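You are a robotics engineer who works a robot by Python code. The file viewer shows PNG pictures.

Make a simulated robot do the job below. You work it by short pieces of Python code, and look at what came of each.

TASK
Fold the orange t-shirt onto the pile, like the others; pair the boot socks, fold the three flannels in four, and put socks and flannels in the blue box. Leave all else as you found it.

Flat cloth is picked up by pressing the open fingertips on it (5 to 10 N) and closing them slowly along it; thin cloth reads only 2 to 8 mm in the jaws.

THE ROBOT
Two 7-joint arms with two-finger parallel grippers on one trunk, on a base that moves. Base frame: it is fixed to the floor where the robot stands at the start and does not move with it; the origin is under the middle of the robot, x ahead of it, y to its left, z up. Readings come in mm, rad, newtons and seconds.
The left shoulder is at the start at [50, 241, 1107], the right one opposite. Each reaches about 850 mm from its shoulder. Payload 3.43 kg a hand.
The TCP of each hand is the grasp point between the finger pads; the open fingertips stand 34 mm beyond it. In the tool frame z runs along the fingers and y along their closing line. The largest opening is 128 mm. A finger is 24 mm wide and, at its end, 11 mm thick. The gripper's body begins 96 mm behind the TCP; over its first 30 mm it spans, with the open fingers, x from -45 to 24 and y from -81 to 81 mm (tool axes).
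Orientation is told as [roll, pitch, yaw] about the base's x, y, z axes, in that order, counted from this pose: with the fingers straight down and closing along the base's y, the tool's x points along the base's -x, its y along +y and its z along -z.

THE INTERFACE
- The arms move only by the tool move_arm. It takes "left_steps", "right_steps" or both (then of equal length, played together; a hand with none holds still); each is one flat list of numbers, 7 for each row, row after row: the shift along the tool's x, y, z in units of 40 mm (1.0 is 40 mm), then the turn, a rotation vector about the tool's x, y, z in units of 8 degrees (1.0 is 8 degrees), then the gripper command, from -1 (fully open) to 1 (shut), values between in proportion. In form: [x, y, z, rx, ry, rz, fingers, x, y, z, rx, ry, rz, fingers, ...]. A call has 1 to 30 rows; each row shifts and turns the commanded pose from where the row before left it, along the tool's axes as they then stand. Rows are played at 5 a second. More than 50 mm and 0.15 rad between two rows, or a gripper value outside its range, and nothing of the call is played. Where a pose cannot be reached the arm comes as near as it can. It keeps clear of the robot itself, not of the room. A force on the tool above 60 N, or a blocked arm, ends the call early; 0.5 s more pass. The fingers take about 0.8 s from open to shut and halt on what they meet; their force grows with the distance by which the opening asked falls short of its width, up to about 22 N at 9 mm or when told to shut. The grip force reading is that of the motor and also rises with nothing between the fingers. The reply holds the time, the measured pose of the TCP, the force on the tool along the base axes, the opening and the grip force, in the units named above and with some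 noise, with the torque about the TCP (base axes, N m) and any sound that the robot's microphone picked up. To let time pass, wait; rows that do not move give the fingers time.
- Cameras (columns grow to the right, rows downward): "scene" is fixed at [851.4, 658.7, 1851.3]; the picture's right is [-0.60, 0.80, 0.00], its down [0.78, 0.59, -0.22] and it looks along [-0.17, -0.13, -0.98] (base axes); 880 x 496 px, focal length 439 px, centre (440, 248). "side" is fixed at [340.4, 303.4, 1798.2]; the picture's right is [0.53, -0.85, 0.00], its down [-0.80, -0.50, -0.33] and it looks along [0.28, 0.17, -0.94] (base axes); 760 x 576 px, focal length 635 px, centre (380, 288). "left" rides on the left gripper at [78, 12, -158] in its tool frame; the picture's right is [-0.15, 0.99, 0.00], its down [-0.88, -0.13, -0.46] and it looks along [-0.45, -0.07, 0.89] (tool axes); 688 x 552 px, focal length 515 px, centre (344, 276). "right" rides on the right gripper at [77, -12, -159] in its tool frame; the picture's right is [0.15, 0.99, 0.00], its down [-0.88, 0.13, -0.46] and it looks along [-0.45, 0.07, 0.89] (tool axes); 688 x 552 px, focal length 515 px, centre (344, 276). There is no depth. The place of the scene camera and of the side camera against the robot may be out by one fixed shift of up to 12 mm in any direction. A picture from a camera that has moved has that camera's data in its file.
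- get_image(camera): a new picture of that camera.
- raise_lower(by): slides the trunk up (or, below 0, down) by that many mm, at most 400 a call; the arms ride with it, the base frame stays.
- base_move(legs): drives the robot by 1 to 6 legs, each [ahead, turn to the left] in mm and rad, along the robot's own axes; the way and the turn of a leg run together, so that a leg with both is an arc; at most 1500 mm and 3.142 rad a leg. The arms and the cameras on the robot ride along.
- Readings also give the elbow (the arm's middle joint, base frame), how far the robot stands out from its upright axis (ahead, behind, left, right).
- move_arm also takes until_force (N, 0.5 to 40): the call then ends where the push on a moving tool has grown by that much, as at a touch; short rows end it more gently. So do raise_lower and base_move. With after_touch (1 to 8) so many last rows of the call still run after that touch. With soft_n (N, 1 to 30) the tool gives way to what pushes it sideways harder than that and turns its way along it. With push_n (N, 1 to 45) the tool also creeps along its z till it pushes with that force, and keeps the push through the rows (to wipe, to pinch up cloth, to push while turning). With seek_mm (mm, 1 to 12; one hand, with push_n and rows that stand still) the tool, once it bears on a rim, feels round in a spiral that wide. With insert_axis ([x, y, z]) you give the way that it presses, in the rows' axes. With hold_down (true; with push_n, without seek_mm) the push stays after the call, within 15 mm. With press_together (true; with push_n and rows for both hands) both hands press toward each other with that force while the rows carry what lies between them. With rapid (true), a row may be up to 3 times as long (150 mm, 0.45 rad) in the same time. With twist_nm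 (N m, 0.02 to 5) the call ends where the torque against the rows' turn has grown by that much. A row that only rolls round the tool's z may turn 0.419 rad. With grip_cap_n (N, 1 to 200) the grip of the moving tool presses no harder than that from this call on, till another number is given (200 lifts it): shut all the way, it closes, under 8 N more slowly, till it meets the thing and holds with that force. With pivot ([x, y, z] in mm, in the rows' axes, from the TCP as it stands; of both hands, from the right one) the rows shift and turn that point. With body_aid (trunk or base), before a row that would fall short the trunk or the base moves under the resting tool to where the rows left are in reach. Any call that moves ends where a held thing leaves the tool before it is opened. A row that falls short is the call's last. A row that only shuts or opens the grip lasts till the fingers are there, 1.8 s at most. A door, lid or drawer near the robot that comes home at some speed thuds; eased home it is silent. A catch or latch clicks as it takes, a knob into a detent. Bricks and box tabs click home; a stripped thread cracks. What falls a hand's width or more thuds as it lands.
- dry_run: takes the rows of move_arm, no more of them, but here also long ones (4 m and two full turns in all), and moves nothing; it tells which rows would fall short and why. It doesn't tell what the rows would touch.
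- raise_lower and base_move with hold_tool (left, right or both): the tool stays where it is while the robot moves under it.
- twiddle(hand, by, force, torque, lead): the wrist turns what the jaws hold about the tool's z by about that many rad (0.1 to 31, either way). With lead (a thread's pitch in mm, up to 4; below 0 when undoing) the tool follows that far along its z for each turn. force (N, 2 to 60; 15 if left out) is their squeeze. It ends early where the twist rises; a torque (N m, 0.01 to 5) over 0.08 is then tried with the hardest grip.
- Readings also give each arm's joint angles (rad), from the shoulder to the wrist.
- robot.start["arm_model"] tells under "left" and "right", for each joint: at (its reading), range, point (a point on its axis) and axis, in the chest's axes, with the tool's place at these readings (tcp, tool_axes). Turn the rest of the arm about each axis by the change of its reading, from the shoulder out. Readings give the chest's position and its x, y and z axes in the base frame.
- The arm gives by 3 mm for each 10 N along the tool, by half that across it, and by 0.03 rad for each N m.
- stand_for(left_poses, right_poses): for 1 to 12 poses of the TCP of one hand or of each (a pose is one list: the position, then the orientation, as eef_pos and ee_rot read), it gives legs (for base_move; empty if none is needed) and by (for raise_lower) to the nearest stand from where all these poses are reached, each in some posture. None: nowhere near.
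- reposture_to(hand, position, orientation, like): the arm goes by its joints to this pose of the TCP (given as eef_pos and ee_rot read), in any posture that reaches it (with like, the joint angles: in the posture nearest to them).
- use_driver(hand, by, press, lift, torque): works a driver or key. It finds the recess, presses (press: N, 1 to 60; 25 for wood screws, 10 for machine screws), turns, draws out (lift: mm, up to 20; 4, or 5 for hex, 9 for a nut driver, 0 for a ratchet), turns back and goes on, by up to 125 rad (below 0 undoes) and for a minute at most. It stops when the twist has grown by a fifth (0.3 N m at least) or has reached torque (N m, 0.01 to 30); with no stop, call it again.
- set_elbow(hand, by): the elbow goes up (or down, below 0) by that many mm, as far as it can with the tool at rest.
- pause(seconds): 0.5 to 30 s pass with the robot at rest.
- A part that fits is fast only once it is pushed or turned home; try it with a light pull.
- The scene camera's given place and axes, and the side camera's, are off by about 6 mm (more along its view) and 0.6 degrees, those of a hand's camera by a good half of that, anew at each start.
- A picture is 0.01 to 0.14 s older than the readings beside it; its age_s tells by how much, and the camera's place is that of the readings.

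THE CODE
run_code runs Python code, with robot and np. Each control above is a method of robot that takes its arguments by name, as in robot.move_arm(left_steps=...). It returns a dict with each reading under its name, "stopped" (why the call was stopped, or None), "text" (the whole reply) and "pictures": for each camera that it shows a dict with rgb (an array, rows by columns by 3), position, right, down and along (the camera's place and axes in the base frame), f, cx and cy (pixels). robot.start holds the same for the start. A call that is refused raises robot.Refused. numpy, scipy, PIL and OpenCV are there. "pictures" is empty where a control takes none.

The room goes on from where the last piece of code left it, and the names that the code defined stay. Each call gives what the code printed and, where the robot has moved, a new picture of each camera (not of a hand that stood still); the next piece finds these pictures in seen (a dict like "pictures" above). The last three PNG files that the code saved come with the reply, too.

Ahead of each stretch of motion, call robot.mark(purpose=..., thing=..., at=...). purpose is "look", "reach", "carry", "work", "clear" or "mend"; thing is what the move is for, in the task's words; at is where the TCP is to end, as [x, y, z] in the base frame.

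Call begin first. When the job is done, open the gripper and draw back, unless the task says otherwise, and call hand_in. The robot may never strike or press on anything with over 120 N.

Request:
begin()

```text
The code runs in /workdir/runs/start0.
time_s: 0.0
left_eef_pos: [339.3, 377.3, 1002.1]
left_ee_rot: [0.0, 0.0, 0.0]
left_force: [0.0, 0.0, 0.0]
left_moment: [0.0, 0.0, 0.0]
left_finger_gap: 128.0
left_gripper_force: 0.0
left_joint angles: [-0.019, 2.046, 0.204, 2.072, 2.072, -1.494, 0.536]
left_elbow: [72.0, 515.0, 1251.0]
right_eef_pos: [437.9, 48.9, 920.8]
right_ee_rot: [0.0, -0.002, 0.0]
right_force: [0.0, 0.0, 0.0]
right_moment: [0.0, 0.0, 0.0]
right_finger_gap: 128.0
right_gripper_force: 0.2
right_joint angles: [1.599, 0.058, -1.447, 1.431, -1.56, 1.7, -1.766]
right_elbow: [360.0, -239.0, 1118.0]
trunk travel left (down, up): [-278.0, 123.0]
robot x, y, heading: [-0.8, -2.4, 0.003]
stands out: [480.0, 280.0, 590.0, 300.0]
chest position: [-0.0, 0.0, 1106.7]
chest axes: [[1.0, 0.0, 0.0], [0.0, 1.0, 0.0], [0.0, 0.0, 1.0]]
at 0 s; pictures: scene, right, left, side
```

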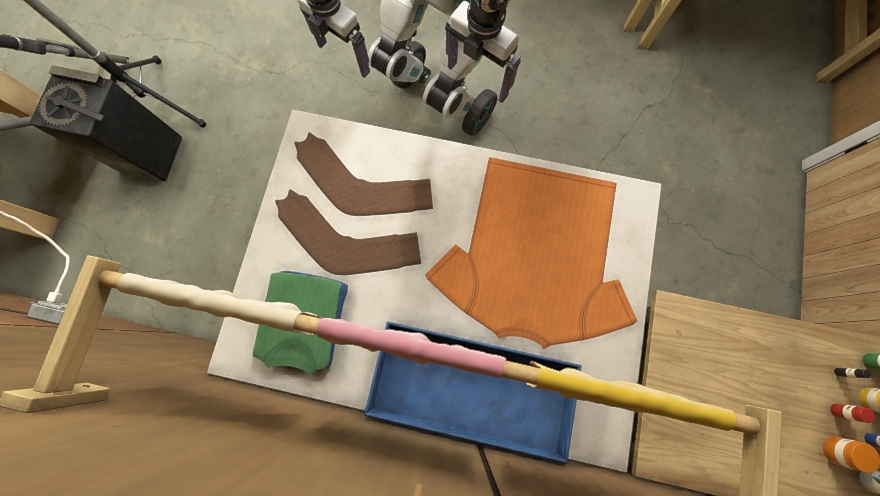

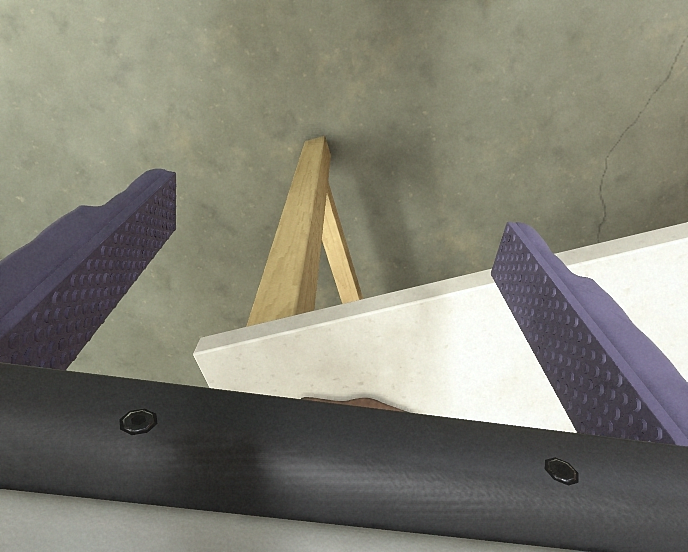

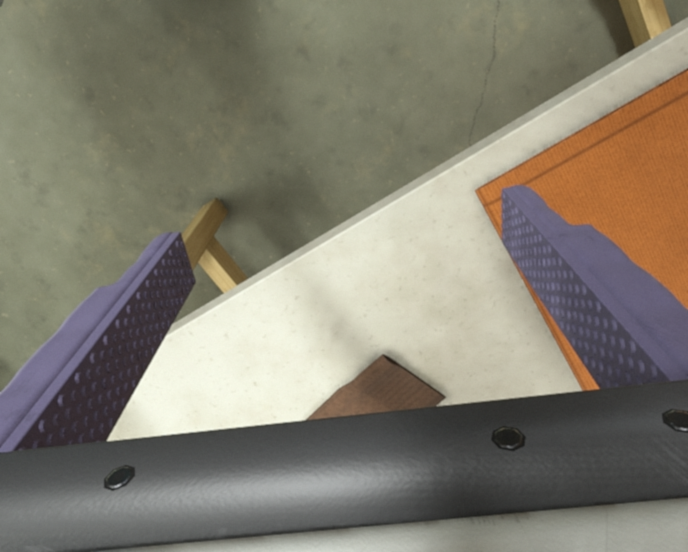

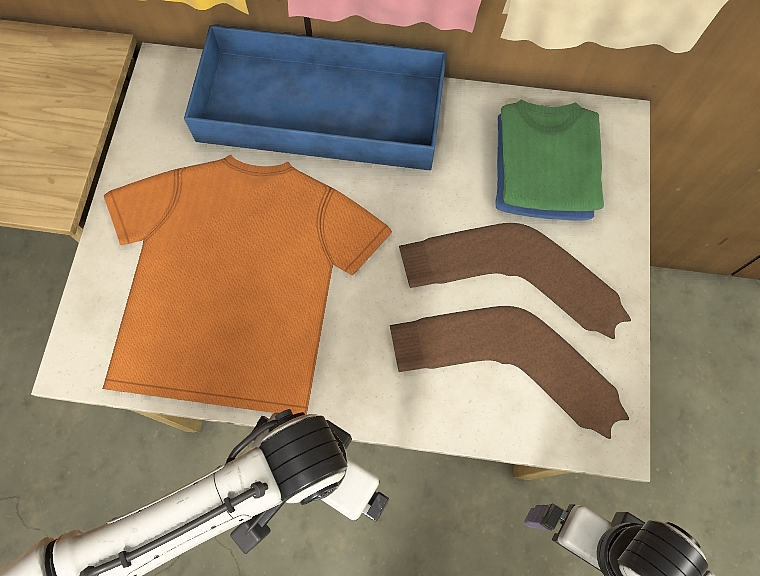

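```python
import json, os
from PIL import Image
S=robot.start
print(S.keys())
for k,v in S.items():
    if k not in ('pictures','text'): print(k, v)
for n,p in S['pictures'].items():
    print(n,{k:(v if k!='rgb' else v.shape) for k,v in p.items()})
    Image.fromarray(p['rgb']).resize((p['rgb'].shape[1]*2,p['rgb'].shape[0]*2),Image.LANCZOS).save(f'{n}0.png')
print(os.getcwd(), os.listdir('.'))
print([m for m in dir(robot) if not m.startswith('_')])
```

```text
dict_keys(['stopped', 'text', 'time_s', 'left_eef_pos', 'left_ee_rot', 'left_force', 'left_moment', 'left_finger_gap', 'left_gripper_force', 'left_joint angles', 'left_elbow', 'right_eef_pos', 'right_ee_rot', 'right_force', 'right_moment', 'right_finger_gap', 'right_gripper_force', 'right_joint angles', 'right_elbow', 'trunk travel left (down, up)', 'robot x, y, heading', 'stands out', 'chest position', 'chest axes', 'pictures', 'arm_model'])
stopped None
time_s 0.0
left_eef_pos [339.3, 377.3, 1002.1]
left_ee_rot [0.0, 0.0, 0.0]
left_force [0.0, 0.0, 0.0]
left_moment [0.0, 0.0, 0.0]
left_finger_gap 128.0
left_gripper_force 0.0
left_joint angles [-0.019, 2.046, 0.204, 2.072, 2.072, -1.494, 0.536]
left_elbow [72.0, 515.0, 1251.0]
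right_eef_pos [437.9, 48.9, 920.8]
right_ee_rot [0.0, -0.002, 0.0]
right_force [0.0, 0.0, 0.0]
right_moment [0.0, 0.0, 0.0]
right_finger_gap 128.0
right_gripper_force 0.2
right_joint angles [1.599, 0.058, -1.447, 1.431, -1.56, 1.7, -1.766]
right_elbow [360.0, -239.0, 1118.0]
trunk travel left (down, up) [-278.0, 123.0]
robot x, y, heading [-0.8, -2.4, 0.003]
stands out [480.0, 280.0, 590.0, 300.0]
chest position [-0.0, 0.0, 1106.7]
chest axes [[1.0, 0.0, 0.0], [0.0, 1.0, 0.0], [0.0, 0.0, 1.0]]
arm_model {'left': {'at': [-0.01885, 2.04465, 0.20455, 2.07101, 2.07118, -1.49383, 0.53494], 'range': [[-1.15192, 2.96706], [-0.40143, 2.56563], [-2.56563, 2.56563], [0.03491, 2.51327], [-2.86234, 2.86234], [-2.00713, 2.00713], [-3.00197, 3.00197]], 'point': [[50.0, 176.7, 0.0], [50.0, 241.1, 0.0], [50.8, 323.9, 42.4], [72.3, 515.1, 144.7], [164.2, 481.1, 146.9], [339.2, 377.4, 131.4], [339.3, 377.4, 76.4]], 'axis': [[0.0, -1.0, 0.0], [0.9998, 0.0, -0.0188], [-0.0086, -0.8898, -0.4563], [0.1868, 0.4468, -0.8749], [-0.8579, 0.5081, 0.0764], [-0.5096, -0.8604, 0.0001], [-0.0004, 0.0004, 1.0]], 'slides': [False, False, False, False, False, False, False], 'tcp': [339.3, 377.3, -104.6], 'tool_axes': [[-1.0, -0.0003, -0.0004], [-0.0002, 1.0, -0.0004], [0.0004, -0.0004, -1.0]]}, 'right': {'at': [1.59942, 0.05725, -1.44635, 1.43082, -1.56102, 1.69925, -1.76575], 'range': [[-1.15192, 2.96706], [-0.40143, 2.56563], [-2.56563, 2.56563], [0.03491, 2.51327], [-2.86234, 2.86234], [-2.00713, 2.00713], [-3.00197, 3.00197]], 'point': [[50.0, -176.8, 0.0], [50.0, -241.2, 0.0], [142.8, -246.5, 2.7], [360.4, -239.1, 11.4], [398.5, -149.6, 23.9], [437.6, 48.9, 50.1], [437.7, 48.9, -4.9]], 'axis': [[0.0, -1.0, 0.0], [0.0286, 0.0, -0.9996], [0.9979, -0.0573, 0.0285], [-0.0355, -0.1239, 0.9917], [0.192, 0.973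, 0.1284], [-0.9811, 0.1937, -0.001], [0.001, 0.0001, -1.0]], 'slides': [False, False, False, False, False, False, False], 'tcp': [437.9, 48.9, -185.9], 'tool_axes': [[-1.0, 0.0001, -0.001], [0.0001, 1.0, 0.0001], [0.001, 0.0001, -1.0]]}}
scene {'position': array([ 851.4,  658.7, 1851.3]), 'right': array([-0.5997,  0.8002,  0.    ]), 'down': array([ 0.7814,  0.5856, -0.2157]), 'along': array([-0.1726, -0.1294, -0.9765]), 'f': 438.8, 'cx': 440.0, 'cy': 248.0, 'age_s': 0.031, 'rgb': (496, 880, 3)}
right {'position': array([ 359.6,   38.1, 1079.1]), 'right': array([-1.463e-01,  9.892e-01, -4.000e-04]), 'down': array([0.8799, 0.1303, 0.4569]), 'along': array([ 0.452 ,  0.0666, -0.8896]), 'f': 514.6, 'cx': 344.0, 'cy': 276.0, 'age_s': 0.04, 'rgb': (552, 688, 3)}
left {'position': array([ 262.1,  389.1, 1160. ]), 'right': array([ 1.463e-01,  9.893e-01, -2.000e-04]), 'down': array([ 0.8802, -0.13  ,  0.4563]), 'along': array([ 0.4515, -0.0669, -0.8898]), 'f': 514.6, 'cx': 344.0, 'cy': 276.0, 'age_s': 0.029, 'rgb': (552, 688, 3)}
side {'position': array([ 340.4,  303.4, 1798.2]), 'right': array([ 0.528 , -0.8492,  0.    ]), 'down': array([-0.8023, -0.4988, -0.3279]), 'along': array([ 0.2784,  0.1731, -0.9447]), 'f': 635.2, 'cx': 380.0, 'cy': 288.0, 'age_s': 0.024, 'rgb': (576, 760, 3)}
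/workdir/runs/start0 ['now.json', '.link', 'left0.png', '.new', '.mark', 'side0.png', '.shown', 'right0.png', 'scene0.png', 'printed.txt', 'pics']
['Refused', 'start']
at 0 s; pictures: right0.png, left0.png, side0.png
```

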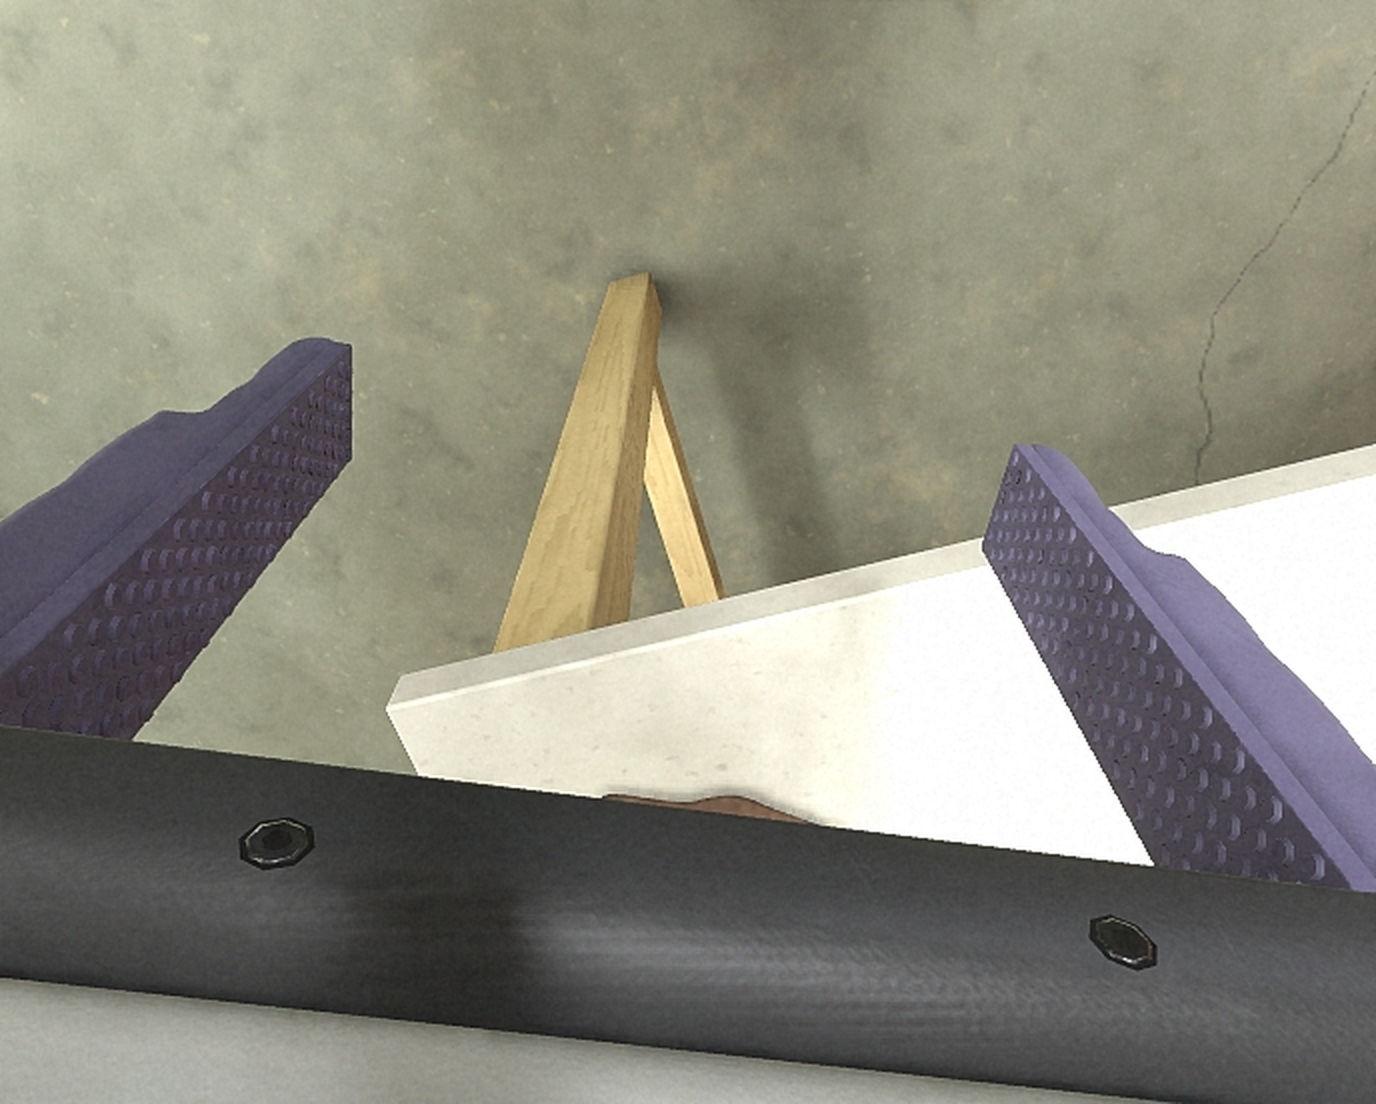

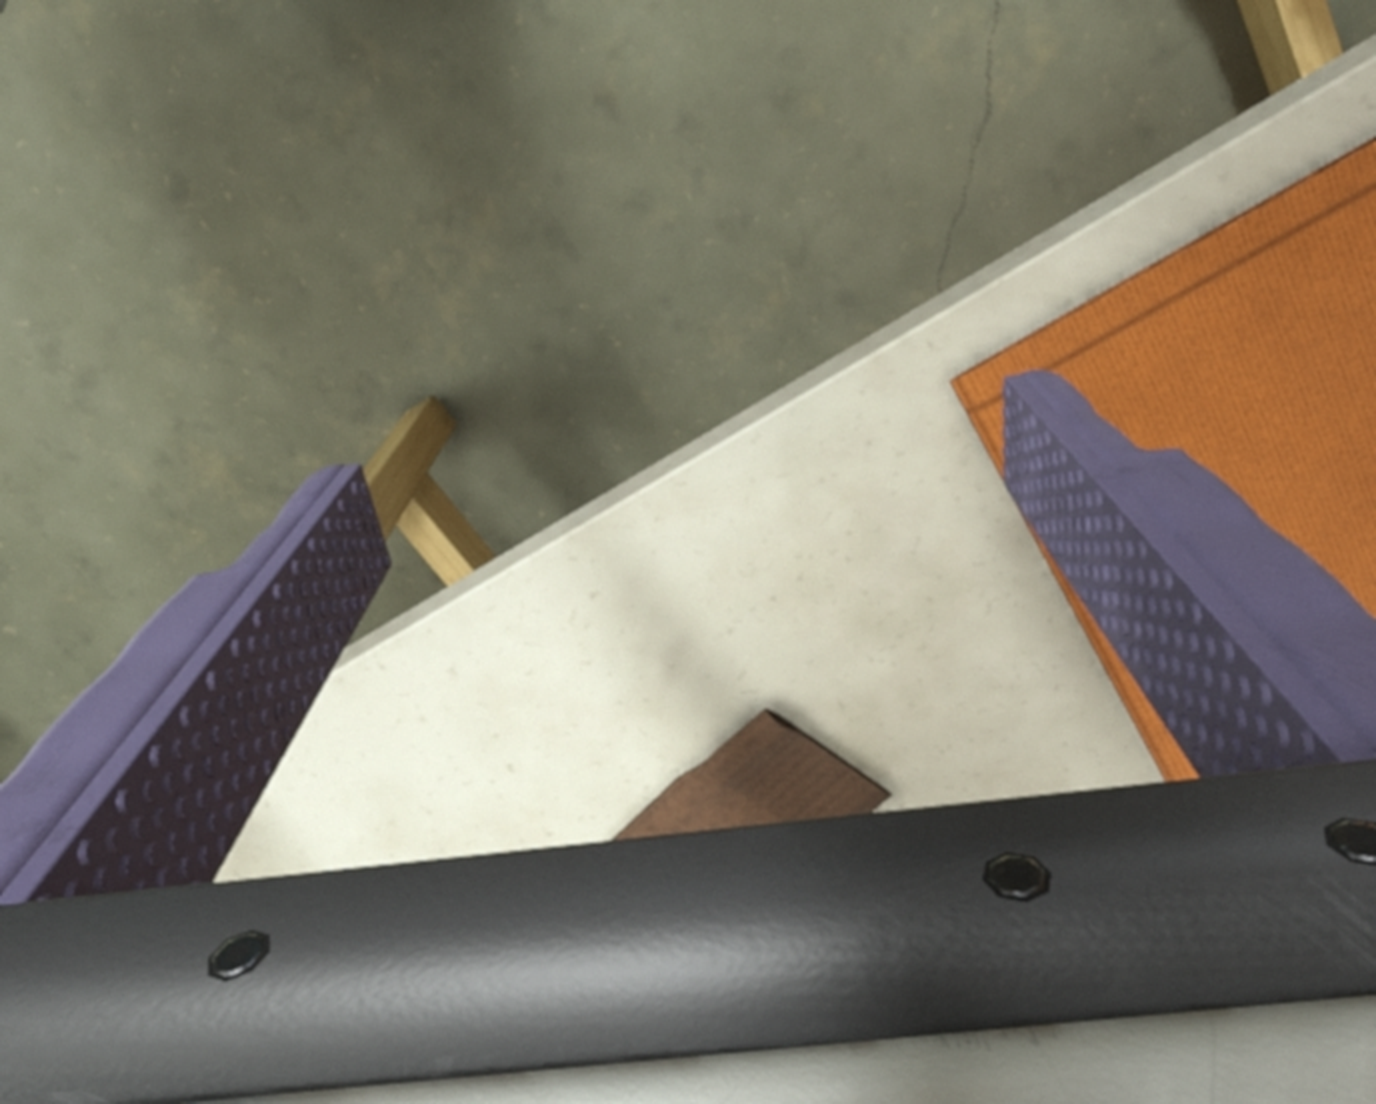

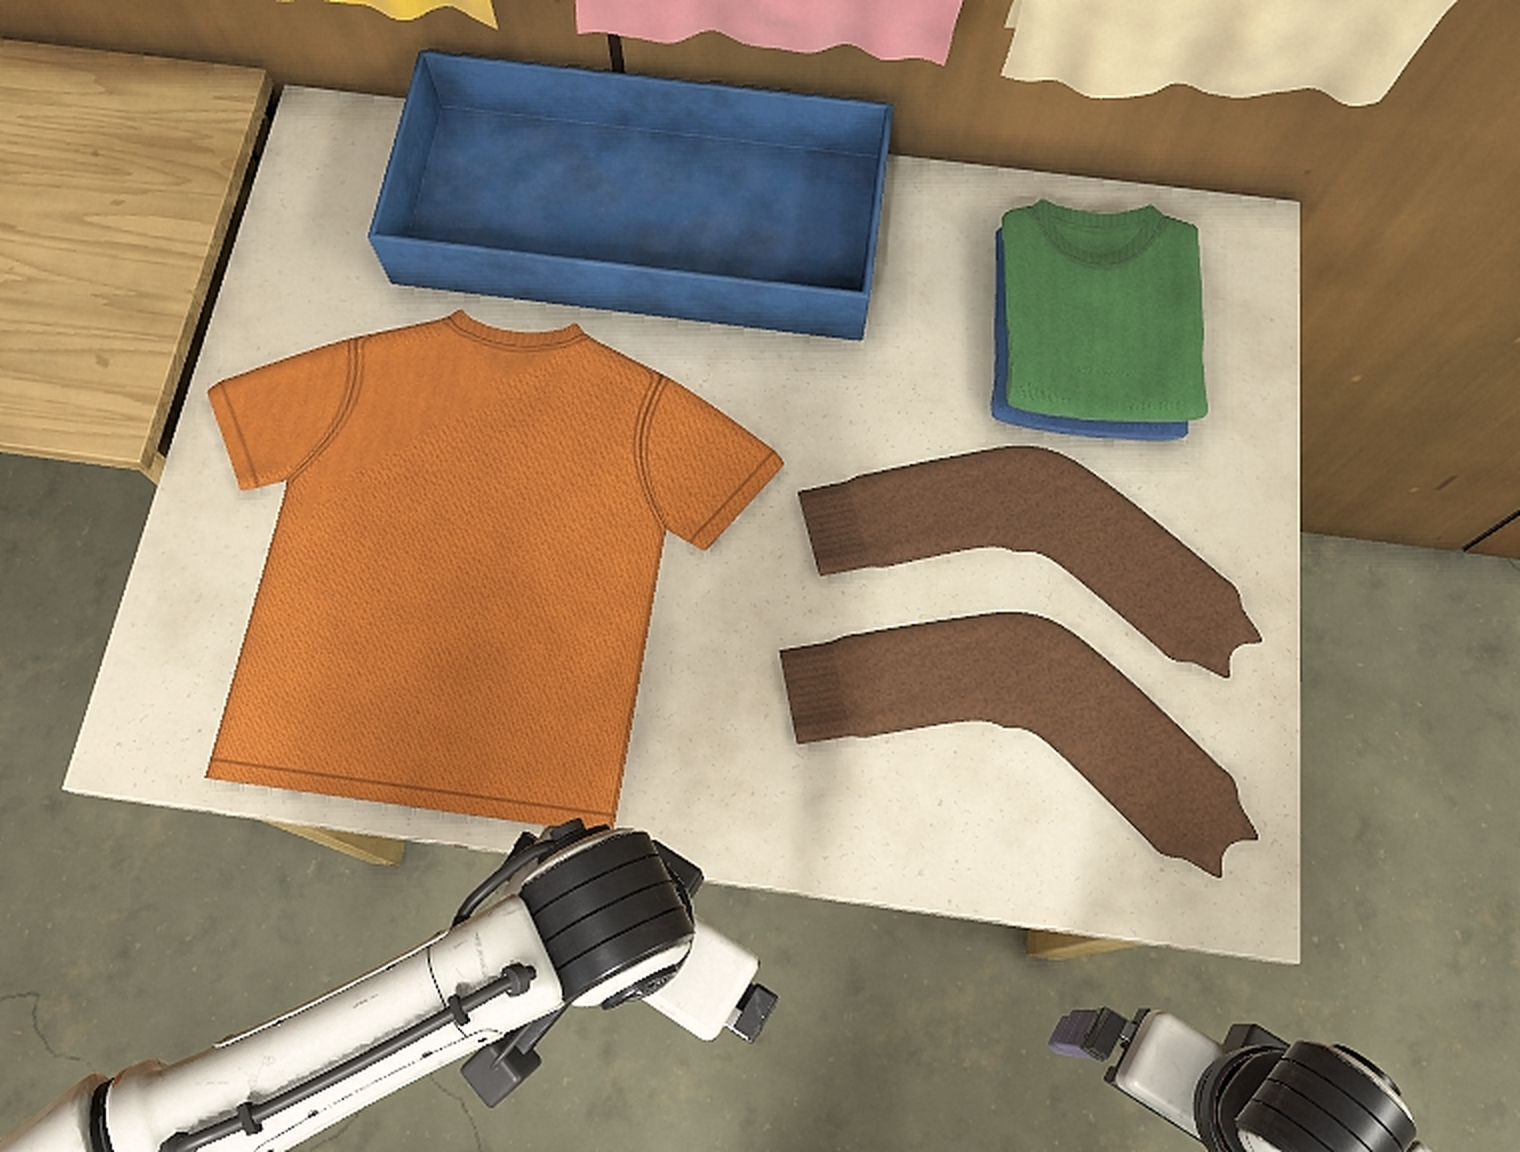

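View /workdir/runs/start0/scene0.png

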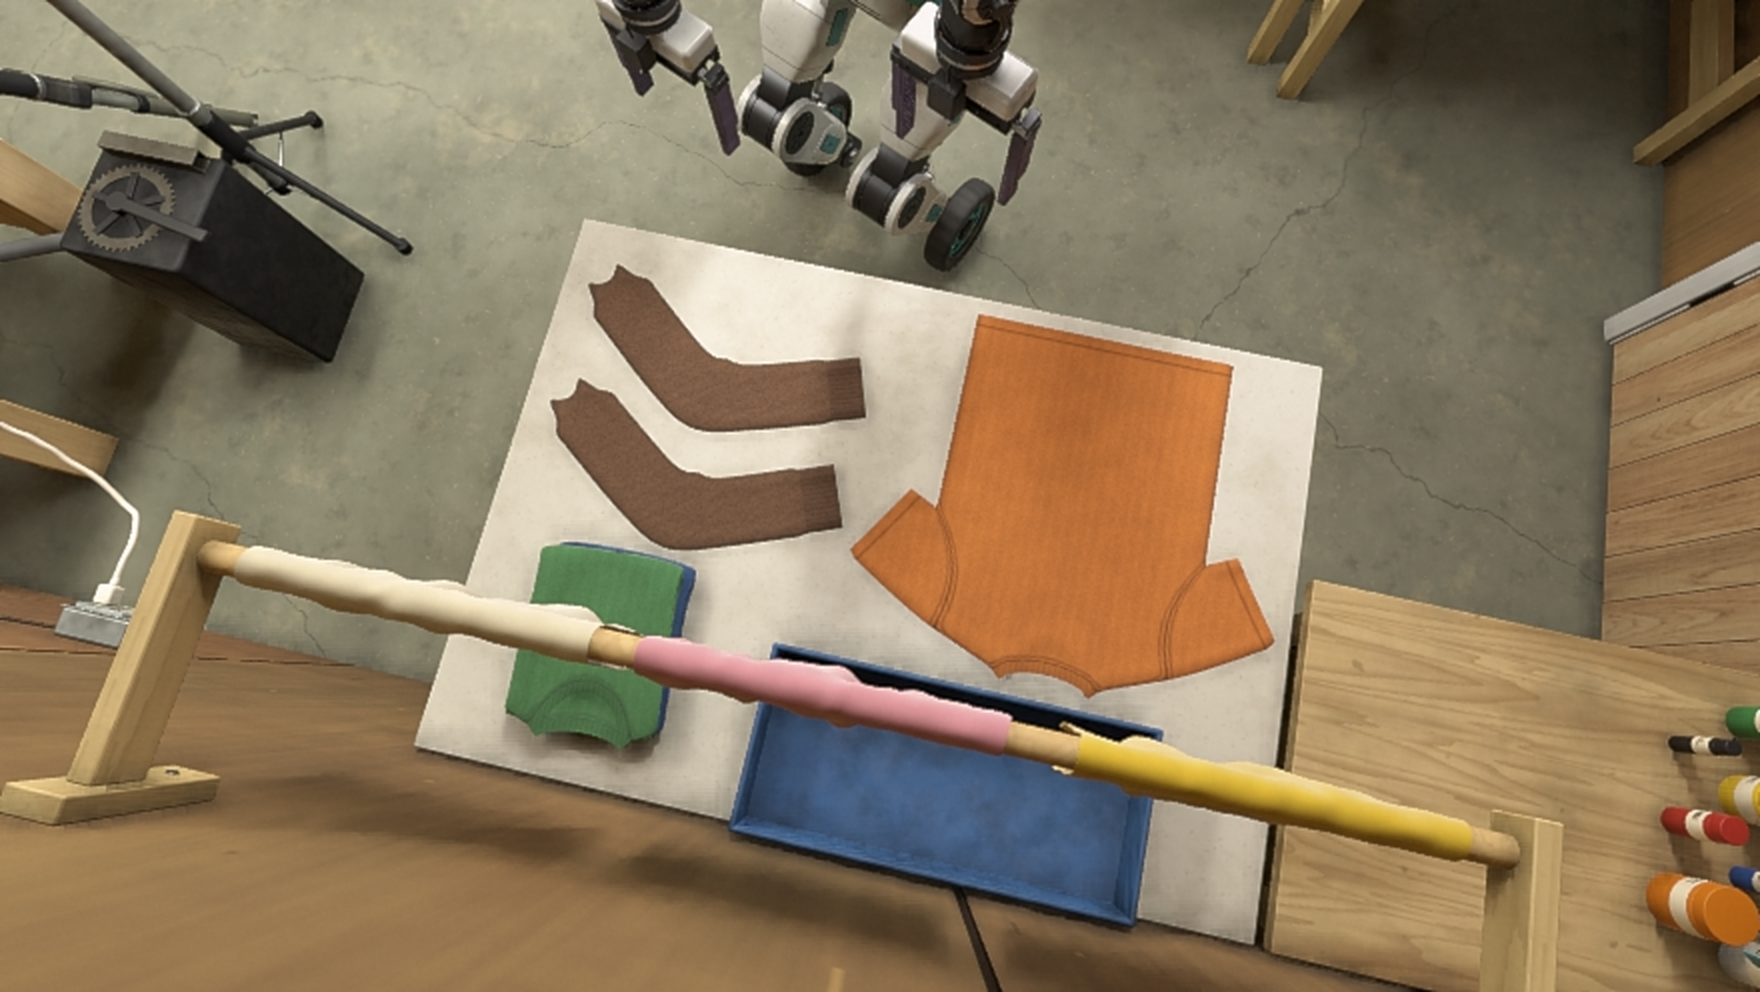

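```python
np.set_printoptions(precision=1,suppress=True,linewidth=160)
P0=S['pictures']
def ray(c,u,v):
    d=c['along']+c['right']*(u-c['cx'])/c['f']+c['down']*(v-c['cy'])/c['f']
    return np.array(c['position'],float),d/np.linalg.norm(d)
def tri(*rs):
    A=np.zeros((3,3));b=np.zeros(3)
    for o,d in rs:
        M=np.eye(3)-np.outer(d,d);A+=M;b+=M@o
    p=np.linalg.solve(A,b)
    return p,[round(float(np.linalg.norm(np.cross(p-o,d))),1) for o,d in rs]
def onz(c,u,v,z):
    o,d=ray(c,u,v);return o+d*(z-o[2])/d[2]
def proj(c,p):
    q=np.array(p,float)-c['position'];z=q@c['along']
    return np.array([c['cx']+c['f']*(q@c['right'])/z,c['cy']+c['f']*(q@c['down'])/z])
pts={'tNR':((585,219),(1299,964)),'tNL':((1322,367),(63,789)),'tFL':((1255,943),(285,86)),'tFR':((415,745),(1300,202)),
'hemL':((1232,366),(206,777)),'hemR':((979,315),(614,828)),
'slLtop':((1274,644),(208,390)),'slLbot':((1238,559),(243,490)),'slRtop':((851,550),(784,462)),'slRbot':((913,490),(706,550)),
'pitL':((1207,566),(286,482)),'pitR':((938,507),(665,529)),'neckL':((1090,697),(461,310)),'neckR':((1000,679),(577,324)),
'boxNL':((1162,731),(370,235)),'boxNR':((775,644),(868,292)),'boxFL':((1133,927),(421,51)),'boxFR':((729,829),(892,104)),
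'pNR':((541,547),(1207,417)),'pNL':((683,566),(1008,405)),'pFR':((506,711),(1197,226)),'pFL':((657,737),(1003,213)),
's1c1':((860,358),(798,743)),'s1c2':((865,417),(780,651)),'s2c1':((834,465),(820,575)),'s2c2':((842,526),(798,492)),
's1t1':((619,264),(1220,878)),'s1t2':((588,285),(1258,838)),'s2t1':((581,379),(1228,678)),'s2t2':((551,401),(1262,641))}
T={}
for k,(a,b) in pts.items():
    p,e=tri(ray(P0['scene'],a[0]/2,a[1]/2),ray(P0['side'],b[0]/2,b[1]/2));T[k]=p;print(k,p,e)
print('hand cams')
print(tri(ray(P0['scene'],585/2,219/2),ray(P0['side'],1299/2,964/2),ray(P0['right'],387/2,709/2)))
print(tri(ray(P0['side'],1299/2,964/2),ray(P0['right'],387/2,709/2)))
print(tri(ray(P0['scene'],585/2,219/2),ray(P0['right'],387/2,709/2)))
print(tri(ray(P0['scene'],979/2,315/2),ray(P0['left'],951/2,381/2)))
print(tri(ray(P0['scene'],860/2,358/2),ray(P0['left'],768/2,710/2)))
print(tri(ray(P0['scene'],865/2,417/2),ray(P0['left'],891/2,795/2)))
```

```text
tNR [593.1 -30.2 775.9] [1.5, 1.5]
tNL [191.4 867.  789.3] [3.2, 3.2]
tFL [ 823.7 1157.2  781.6] [4.9, 4.9]
tFR [1233.9  254.7  771.6] [1.2, 1.2]
hemL [259.6 774.6 791.4] [2.1, 2.1]
hemR [397.5 475.8 794.5] [2.0, 2.0]
slLtop [ 527.  1002.   784.7] [3.2, 3.2]
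slLbot [467.4 911.4 789.2] [3.9, 3.9]
slRtop [739.2 528.3 783.3] [1.4, 1.4]
slRbot [633.5 543.2 783.4] [2.9, 2.9]
pitL [494.3 888.  781.9] [3.1, 3.1]
pitR [631.6 582.1 784. ] [1.5, 1.5]
neckL [711.2 859.4 784.7] [4.0, 4.0]
neckR [757.2 763.  779.7] [3.4, 3.4]
boxNL [703.2 929.5 857.6] [3.0, 3.0]
boxNR [882.4 533.7 857.3] [1.2, 1.2]
boxFL [ 888.4 1015.6  850.8] [2.9, 2.9]
boxFR [1066.7  615.4  850.6] [1.1, 1.1]
pNR [960.9 232.8 806.7] [1.4, 1.4]
pNL [876.7 384.7 812. ] [0.4, 0.4]
pFR [1130.8  325.6  805.6] [1.1, 1.1]
pFL [1048.7  483.5  805.9] [1.9, 1.9]
s1c1 [533.4 387.7 787. ] [0.3, 0.3]
s1c2 [592.1 440.4 784.5] [0.0, 0.0]
s2c1 [666.  446.9 785.3] [0.6, 0.6]
s2c2 [721.6 502.2 784.4] [0.4, 0.4]
s1t1 [617.7  51.7 782. ] [0.3, 0.3]
s1t2 [663.9  37.3 777.6] [1.5, 1.5]
s2t1 [769.5 114.7 777.9] [0.2, 0.2]
s2t2 [814.7 103.3 776.2] [0.4, 0.4]
hand cams
(array([593.3, -33.7, 772.9]), [0.3, 3.7, 3.8])
(array([594.2, -34.2, 771.4]), [3.8, 3.8])
(array([593.4, -35.9, 772.7]), [1.9, 1.9])
(array([393.7, 472.7, 785. ]), [3.4, 3.4])
(array([533.5, 386.3, 787.1]), [1.8, 1.8])
(array([592.4, 438.1, 783.7]), [2.2, 2.2])
at 0 s; pictures: none, as the robot has not moved
```

```python
from scipy.optimize import least_squares
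from scipy.spatial.transform import Rotation as Rot
import cv2
def adj(c,x):
    R=Rot.from_rotvec(x[3:6]).as_matrix();d=dict(c)
    d['position']=np.array(c['position'],float)+x[:3]
    for k in('right','down','along'): d[k]=R@c[k]
    return d
obs=[]
for k,(a,b) in pts.items():
    obs.append((k,'scene',a[0]/2,a[1]/2))
    if k!='hemR': obs.append((k,'side',b[0]/2,b[1]/2))
obs+=[('tNR','right',387/2,709/2),('hemR','left',951/2,381/2),('s1c1','left',768/2,710/2),('s1c2','left',891/2,795/2)]
keys=list(pts)
flat={'tNR':0,'tNL':0,'tFL':0,'tFR':0,'hemL':3,'hemR':3,'slLtop':3,'slLbot':3,'slRtop':3,'slRbot':3,'pitL':3,'pitR':3,'neckL':3,'neckR':3,'s1c1':5,'s1c2':5,'s2c1':5,'s2c2':5,'s1t1':3,'s1t2':3,'s2t1':3,'s2t2':3}
cams=['scene','side','left','right']
def unpack(x):
    C={n:adj(P0[n],x[6*i:6*i+6]) for i,n in enumerate(cams)}
    Pp={k:x[25+3*i:28+3*i] for i,k in enumerate(keys)}
    return C,Pp,x[24]
def res(x):
    C,Pp,zt=unpack(x);r=[]
    for k,n,u,v in obs: r+=list((proj(C[n],Pp[k])-[u,v])/0.6)
    for k,h in flat.items(): r.append((Pp[k][2]-zt-h)/1.5)
    for i,n in enumerate(cams):
        s=(8,0.008) if i<2 else (2.5,0.004)
        r+=list(x[6*i:6*i+3]/s[0])+list(x[6*i+3:6*i+6]/s[1])
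    a=Pp['tNL']-Pp['tNR'];b=Pp['tFR']-Pp['tNR']
    r.append(a@b/np.linalg.norm(a)/1);r+=list((Pp['tFL']-Pp['tNR']-a-b)/1)
    z=[Pp[k][2] for k in('boxNL','boxNR','boxFL','boxFR')];r+=list((np.array(z)-np.mean(z))/1)
    return np.array(r)
x0=np.r_[np.zeros(24),780,np.concatenate([T[k] for k in keys])]
o=least_squares(res,x0);C,Pp,ZT=unpack(o.x);XC={n:o.x[6*i:6*i+6] for i,n in enumerate(cams)}
print('cost',o.cost,'ZT',ZT)
for n in cams: print(n,XC[n][:3],np.degrees(XC[n][3:]).round(2))
O=Pp['tNR'].copy();a=Pp['tNL']-O;TH=np.arctan2(-a[0],a[1]);print('TH',TH,np.degrees(TH))
U=np.array([np.cos(TH),np.sin(TH),0]);V=np.array([-np.sin(TH),np.cos(TH),0]);O[2]=0
def t2b(p): return O+U*p[0]+V*p[1]+np.array([0,0,p[2]])
def b2t(p): q=np.array(p,float)-O;return np.array([q@U,q@V,q[2]])
for k in keys: print(k,Pp[k],b2t(Pp[k]))
print('robot',b2t([0,0,0]))
for n in('scene','side'): print(n,b2t(C[n]['position']))
def ortho(c,z,u0=-50,u1=750,v0=-50,v1=1050,s=1.3,grid=50):
    H=int((u1-u0)*s);W=int((v1-v0)*s)
    uu,vv=np.meshgrid(u1-(np.arange(H)+.5)/s,v1-(np.arange(W)+.5)/s,indexing='ij')
    Pw=O+uu[...,None]*U+vv[...,None]*V+np.array([0,0,z]);q=Pw-c['position'];zz=q@c['along']
    mx=(c['cx']+c['f']*(q@c['right'])/zz-.5).astype(np.float32);my=(c['cy']+c['f']*(q@c['down'])/zz-.5).astype(np.float32)
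    mx[zz<=0]=-10
    im=cv2.remap(np.ascontiguousarray(c['rgb']),mx,my,cv2.INTER_CUBIC)
    if grid:
        ov=im.copy()
        for u in np.arange(np.ceil(u0/grid)*grid,u1,grid):
            y=int((u1-u)*s);cv2.line(ov,(0,y),(W,y),(0,0,0),1);cv2.putText(im,str(int(u)),(2,y-2),0,0.45,(255,0,0),1);cv2.putText(ov,str(int(u)),(2,y-2),0,0.45,(255,0,0),1)
        for v in np.arange(np.ceil(v0/grid)*grid,v1,grid):
            x=int((v1-v)*s);cv2.line(ov,(x,0),(x,H),(0,0,0),1);cv2.putText(im,str(int(v)),(x+2,H-4),0,0.45,(255,0,0),1);cv2.putText(ov,str(int(v)),(x+2,H-4),0,0.45,(255,0,0),1)
        im=cv2.addWeighted(im,.72,ov,.28,0)
    return im
Image.fromarray(ortho(C['side'],ZT+3)).save('o_side.png')
Image.fromarray(ortho(C['scene'],ZT+3)).save('o_scene.png')
```

```text
cost 15.619253386284504 ZT 772.3723434230787
scene [ 4.8  0.  -5.2] [-0.3 -0.1 -0.2]
side [ 3.6 -5.9  4. ] [0.  0.1 0.1]
left [-1.6 -0.4 -0.2] [-0.   0.1 -0. ]
right [0.7 0.9 0.3] [ 0.  -0.1  0. ]
TH 0.4212945151409026 24.13839764958408
tNR [596.8 -36.8 771.9] [  0.    0.  771.9]
tNL [190.5 869.8 772.1] [  0.  993.4 772.1]
tFL [ 830.7 1157.   773. ] [701.7 993.7 773. ]
tFR [1237.2  250.2  772.8] [701.7  -0.  772.8]
hemL [260.  775.8 775.6] [ 25.  879.2 775.6]
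hemR [396.3 471.3 775.2] [ 24.8 545.6 775.2]
slLtop [ 531.7 1002.3  775.1] [365.5 974.8 775.1]
slLbot [471.5 912.6 775.8] [273.9 917.6 775.8]
slRtop [745.1 524.6 775.8] [364.9 451.6 775.8]
slRbot [639.  539.3 775.4] [274.1 508.4 775.4]
pitL [498.7 886.6 774.5] [288.1 882.8 774.5]
pitR [637.  579.  775.5] [288.5 545.5 775.5]
neckL [717.5 858.  775.7] [476.  767.2 775.7]
neckR [763.  759.7 775. ] [477.4 658.9 775. ]
boxNL [709.2 928.5 850.4] [497.3 834.9 850.4]
boxNR [889.1 530.1 850.8] [498.6 397.7 850.8]
boxFL [ 893.5 1011.3  849.9] [699.4 835.1 849.9]
boxFR [1071.3  611.1  850.3] [698.  397.2 850.3]
pNR [965.5 228.4 804.9] [444.9  91.2 804.9]
pNL [881.9 380.4 808.7] [430.7 264.1 808.7]
pFR [1134.8  321.   806.1] [637.3 106.5 806.1]
pFL [1053.6  479.   805.1] [627.8 283.8 805.1]
s1c1 [537.9 383.7 778. ] [118.2 407.8 778. ]
s1c2 [596.5 436.2 776.9] [193.1 431.8 776.9]
s2c1 [671.3 442.9 777.6] [264.2 407.2 777.6]
s2c2 [727.1 498.5 777.5] [337.8 435.2 777.5]
s1t1 [622.2  44.7 775.6] [ 56.4  63.9 775.6]
s1t2 [667.6  31.8 775. ] [ 92.7  33.6 775. ]
s2t1 [774.1 109.  775.2] [221.4  60.5 775.2]
s2t2 [818.9  98.2 775. ] [257.9  32.3 775. ]
robot [-529.6  277.6    0. ]
scene [ 521.2  528.5 1846.1]
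side [ -94.   408.4 1802.2]
at 0 s; pictures: o_side.png, o_scene.png
```

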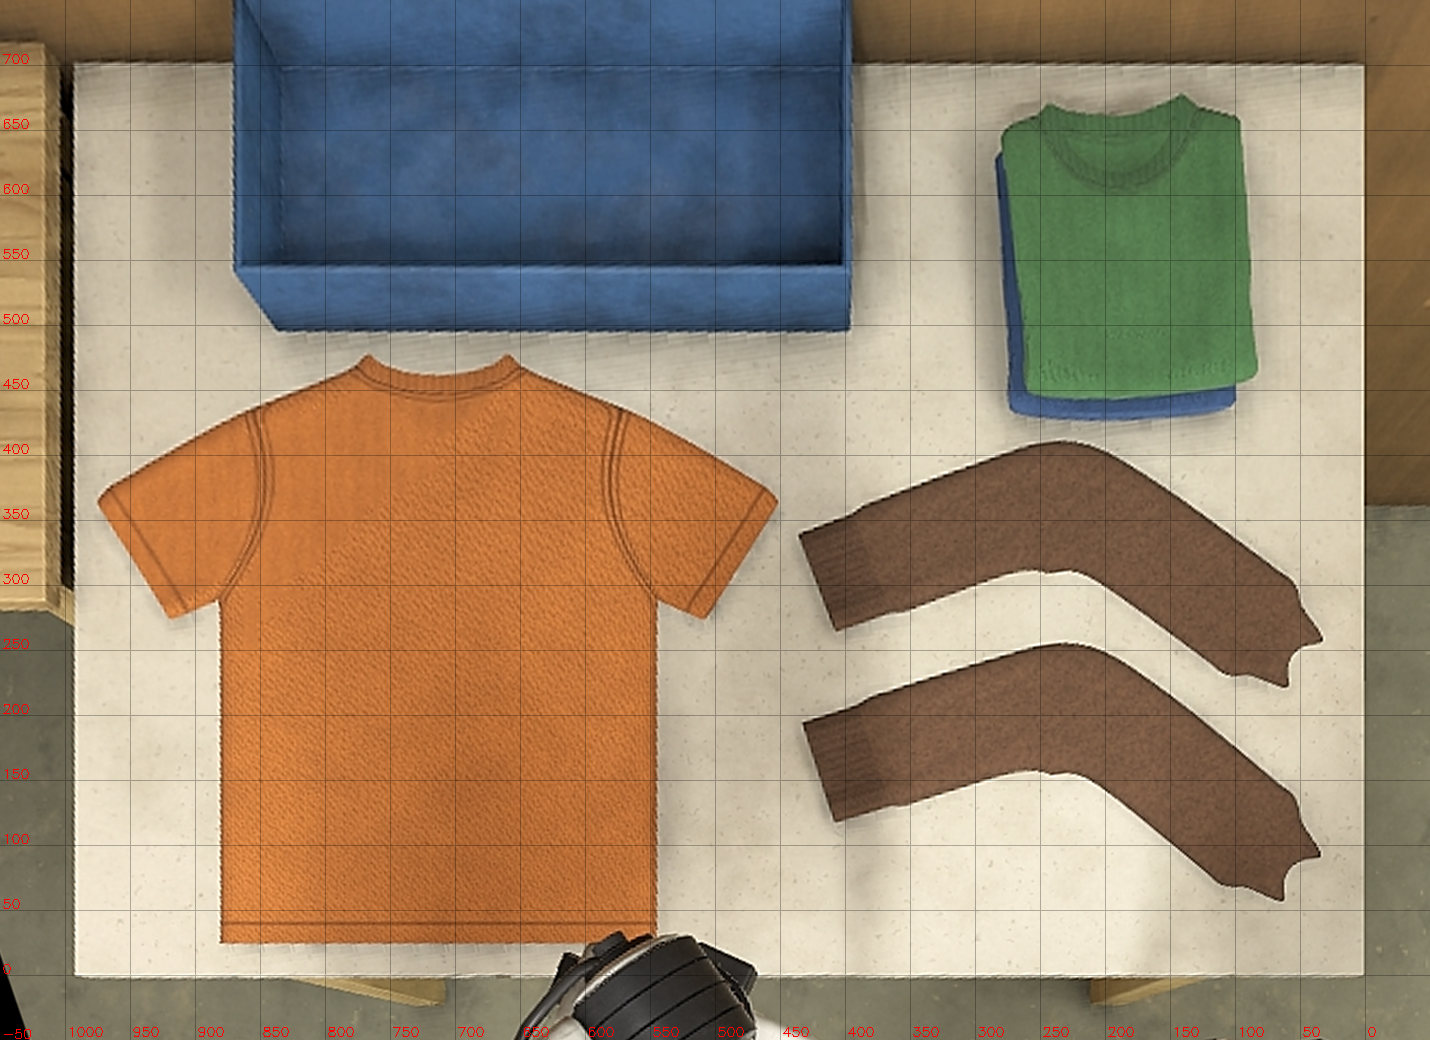

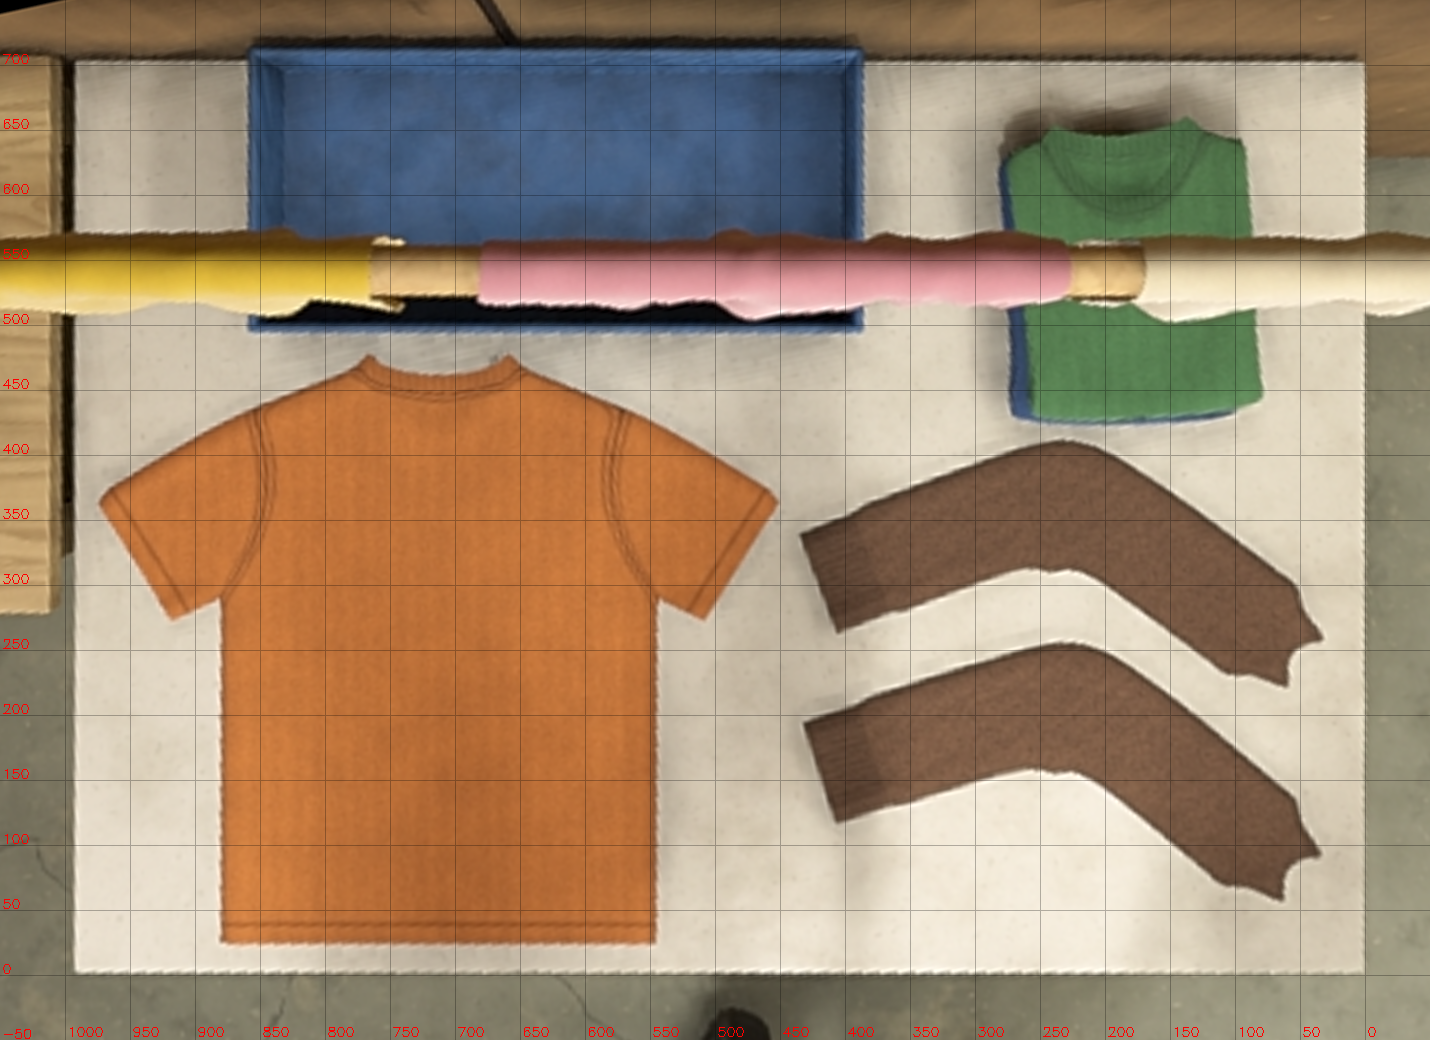

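```python
def onu(c,u,v,uu):
    o,d=ray(c,u,v);return b2t(o+d*(uu-(o-O)@U)/(d@U))
for nm,(a,b) in {'plate ur':(218,770),'plate lr':(218,797),'plate ll':(30,822),'arm base l':(67,780),'arm base r':(145,783)}.items():
    print(nm,[onu(C['scene'],a/2,b/2,uu) for uu in(690,705)])
for nm,(a,b) in {'yelR':(497,28),'yel2':(385,18),'pinkL':(577,30),'pinkmid':(800,52),'pinkR':(946,65),'creamL':(1003,77),'creamM':(1230,100),'creamR':(1380,102),'creamback':(1005,28)}.items():
    print(nm,[onu(C['side'],a/2,b/2,uu) for uu in(510,520,545)])
for z in(1150,1200,1250,1300):
    print(z,[b2t(onz(C['scene'],a/2,b/2,z)) for a,b in[(210,555),(238,563),(592,644),(637,654),(1008,735),(1078,755),(1470,840),(1515,850)]])
def crop(c,x0,y0,x1,y1,s,fn):
    im=Image.fromarray(c['rgb'][y0:y1,x0:x1]);im.resize((int(im.width*s),int(im.height*s)),Image.BICUBIC).save(fn)
crop(P0['side'],470,70,640,240,6,'a.png');crop(P0['scene'],230,250,600,420,4.5,'b.png');crop(P0['side'],100,0,760,80,2.5,'c.png')
```

```text
plate ur [array([ 690. ,   39.6, 1142.4]), array([ 705. ,   -3.9, 1079.8])]
plate lr [array([ 690. ,   94.9, 1212.3]), array([ 705. ,   56.4, 1156. ])]
plate ll [array([ 690. ,   87.8, 1341.9]), array([ 705. ,   48.7, 1297.1])]
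arm base l [array([ 690. ,   24.4, 1254.9]), array([ 705. ,  -20.3, 1202.4])]
arm base r [array([ 690. ,   48.4, 1220.8]), array([ 705. ,    5.8, 1165.3])]
yelR [array([ 510. ,  673.1, 1107.2]), array([ 520. ,  677.5, 1095.7]), array([ 545. ,  688.5, 1067. ])]
yel2 [array([ 510. ,  751.8, 1104.9]), array([ 520. ,  757.5, 1093.3]), array([ 545. ,  771.7, 1064.5])]
pinkL [array([ 510. ,  616.9, 1113.7]), array([ 520. ,  620.4, 1102.3]), array([ 545. ,  629. , 1073.9])]
pinkmid [array([ 510. ,  465.6, 1116.3]), array([ 520. ,  466.5, 1104.9]), array([ 545. ,  468.9, 1076.6])]
pinkR [array([ 510. ,  368.5, 1119.2]), array([ 520. ,  367.8, 1107.9]), array([ 545. ,  366.2, 1079.6])]
creamL [array([ 510. ,  329.9, 1114. ]), array([ 520. ,  328.6, 1102.6]), array([ 545. ,  325.3, 1074.1])]
creamM [array([ 510. ,  181.2, 1116. ]), array([ 520. ,  177.5, 1104.6]), array([ 545. ,  168. , 1076.2])]
creamR [array([ 510. ,   90. , 1129.1]), array([ 520. ,   84.7, 1117.9]), array([ 545. ,   71.5, 1090.1])]
creamback [array([ 510. ,  336.4, 1157.3]), array([ 520. ,  335.2, 1146.6]), array([ 545. ,  332.2, 1119.9])]
1150 [array([ 533.8,  -23.7, 1150. ]), array([ 535.1,    0.8, 1150. ]), array([ 535.4,  296.7, 1150. ]), array([ 535.3,  333.4, 1150. ]), array([ 532.8,  627.9, 1150. ]), array([ 535.8,  682.6, 1150. ]), array([ 532.9,  977.7, 1150. ]), array([ 532.7, 1010.8, 1150. ])]
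1200 [array([ 532.9,   16. , 1200. ]), array([ 534.1,   38.7, 1200. ]), array([ 534.4,  313.4, 1200. ]), array([ 534.3,  347.4, 1200. ]), array([ 532. ,  620.7, 1200. ]), array([ 534.7,  671.6, 1200. ]), array([ 532. ,  945.4, 1200. ]), array([ 531.9,  976.1, 1200. ])]
1250 [array([ 532. ,   55.7, 1250. ]), array([ 533.1,   76.6, 1250. ]), array([ 533.4,  330. , 1250. ]), array([ 533.2,  361.4, 1250. ]), array([ 531.2,  613.6, 1250. ]), array([ 533.7,  660.5, 1250. ]), array([ 531.2,  913.2, 1250. ]), array([ 531. ,  941.5, 1250. ])]
1300 [array([ 531.1,   95.3, 1300. ]), array([ 532.1,  114.5, 1300. ]), array([ 532.4,  346.7, 1300. ]), array([ 532.2,  375.4, 1300. ]), array([ 530.3,  606.5, 1300. ]), array([ 532.6,  649.4, 1300. ]), array([ 530.3,  880.9, 1300. ]), array([ 530.2,  906.8, 1300. ])]
at 0 s; pictures: a.png, b.png, c.png
```

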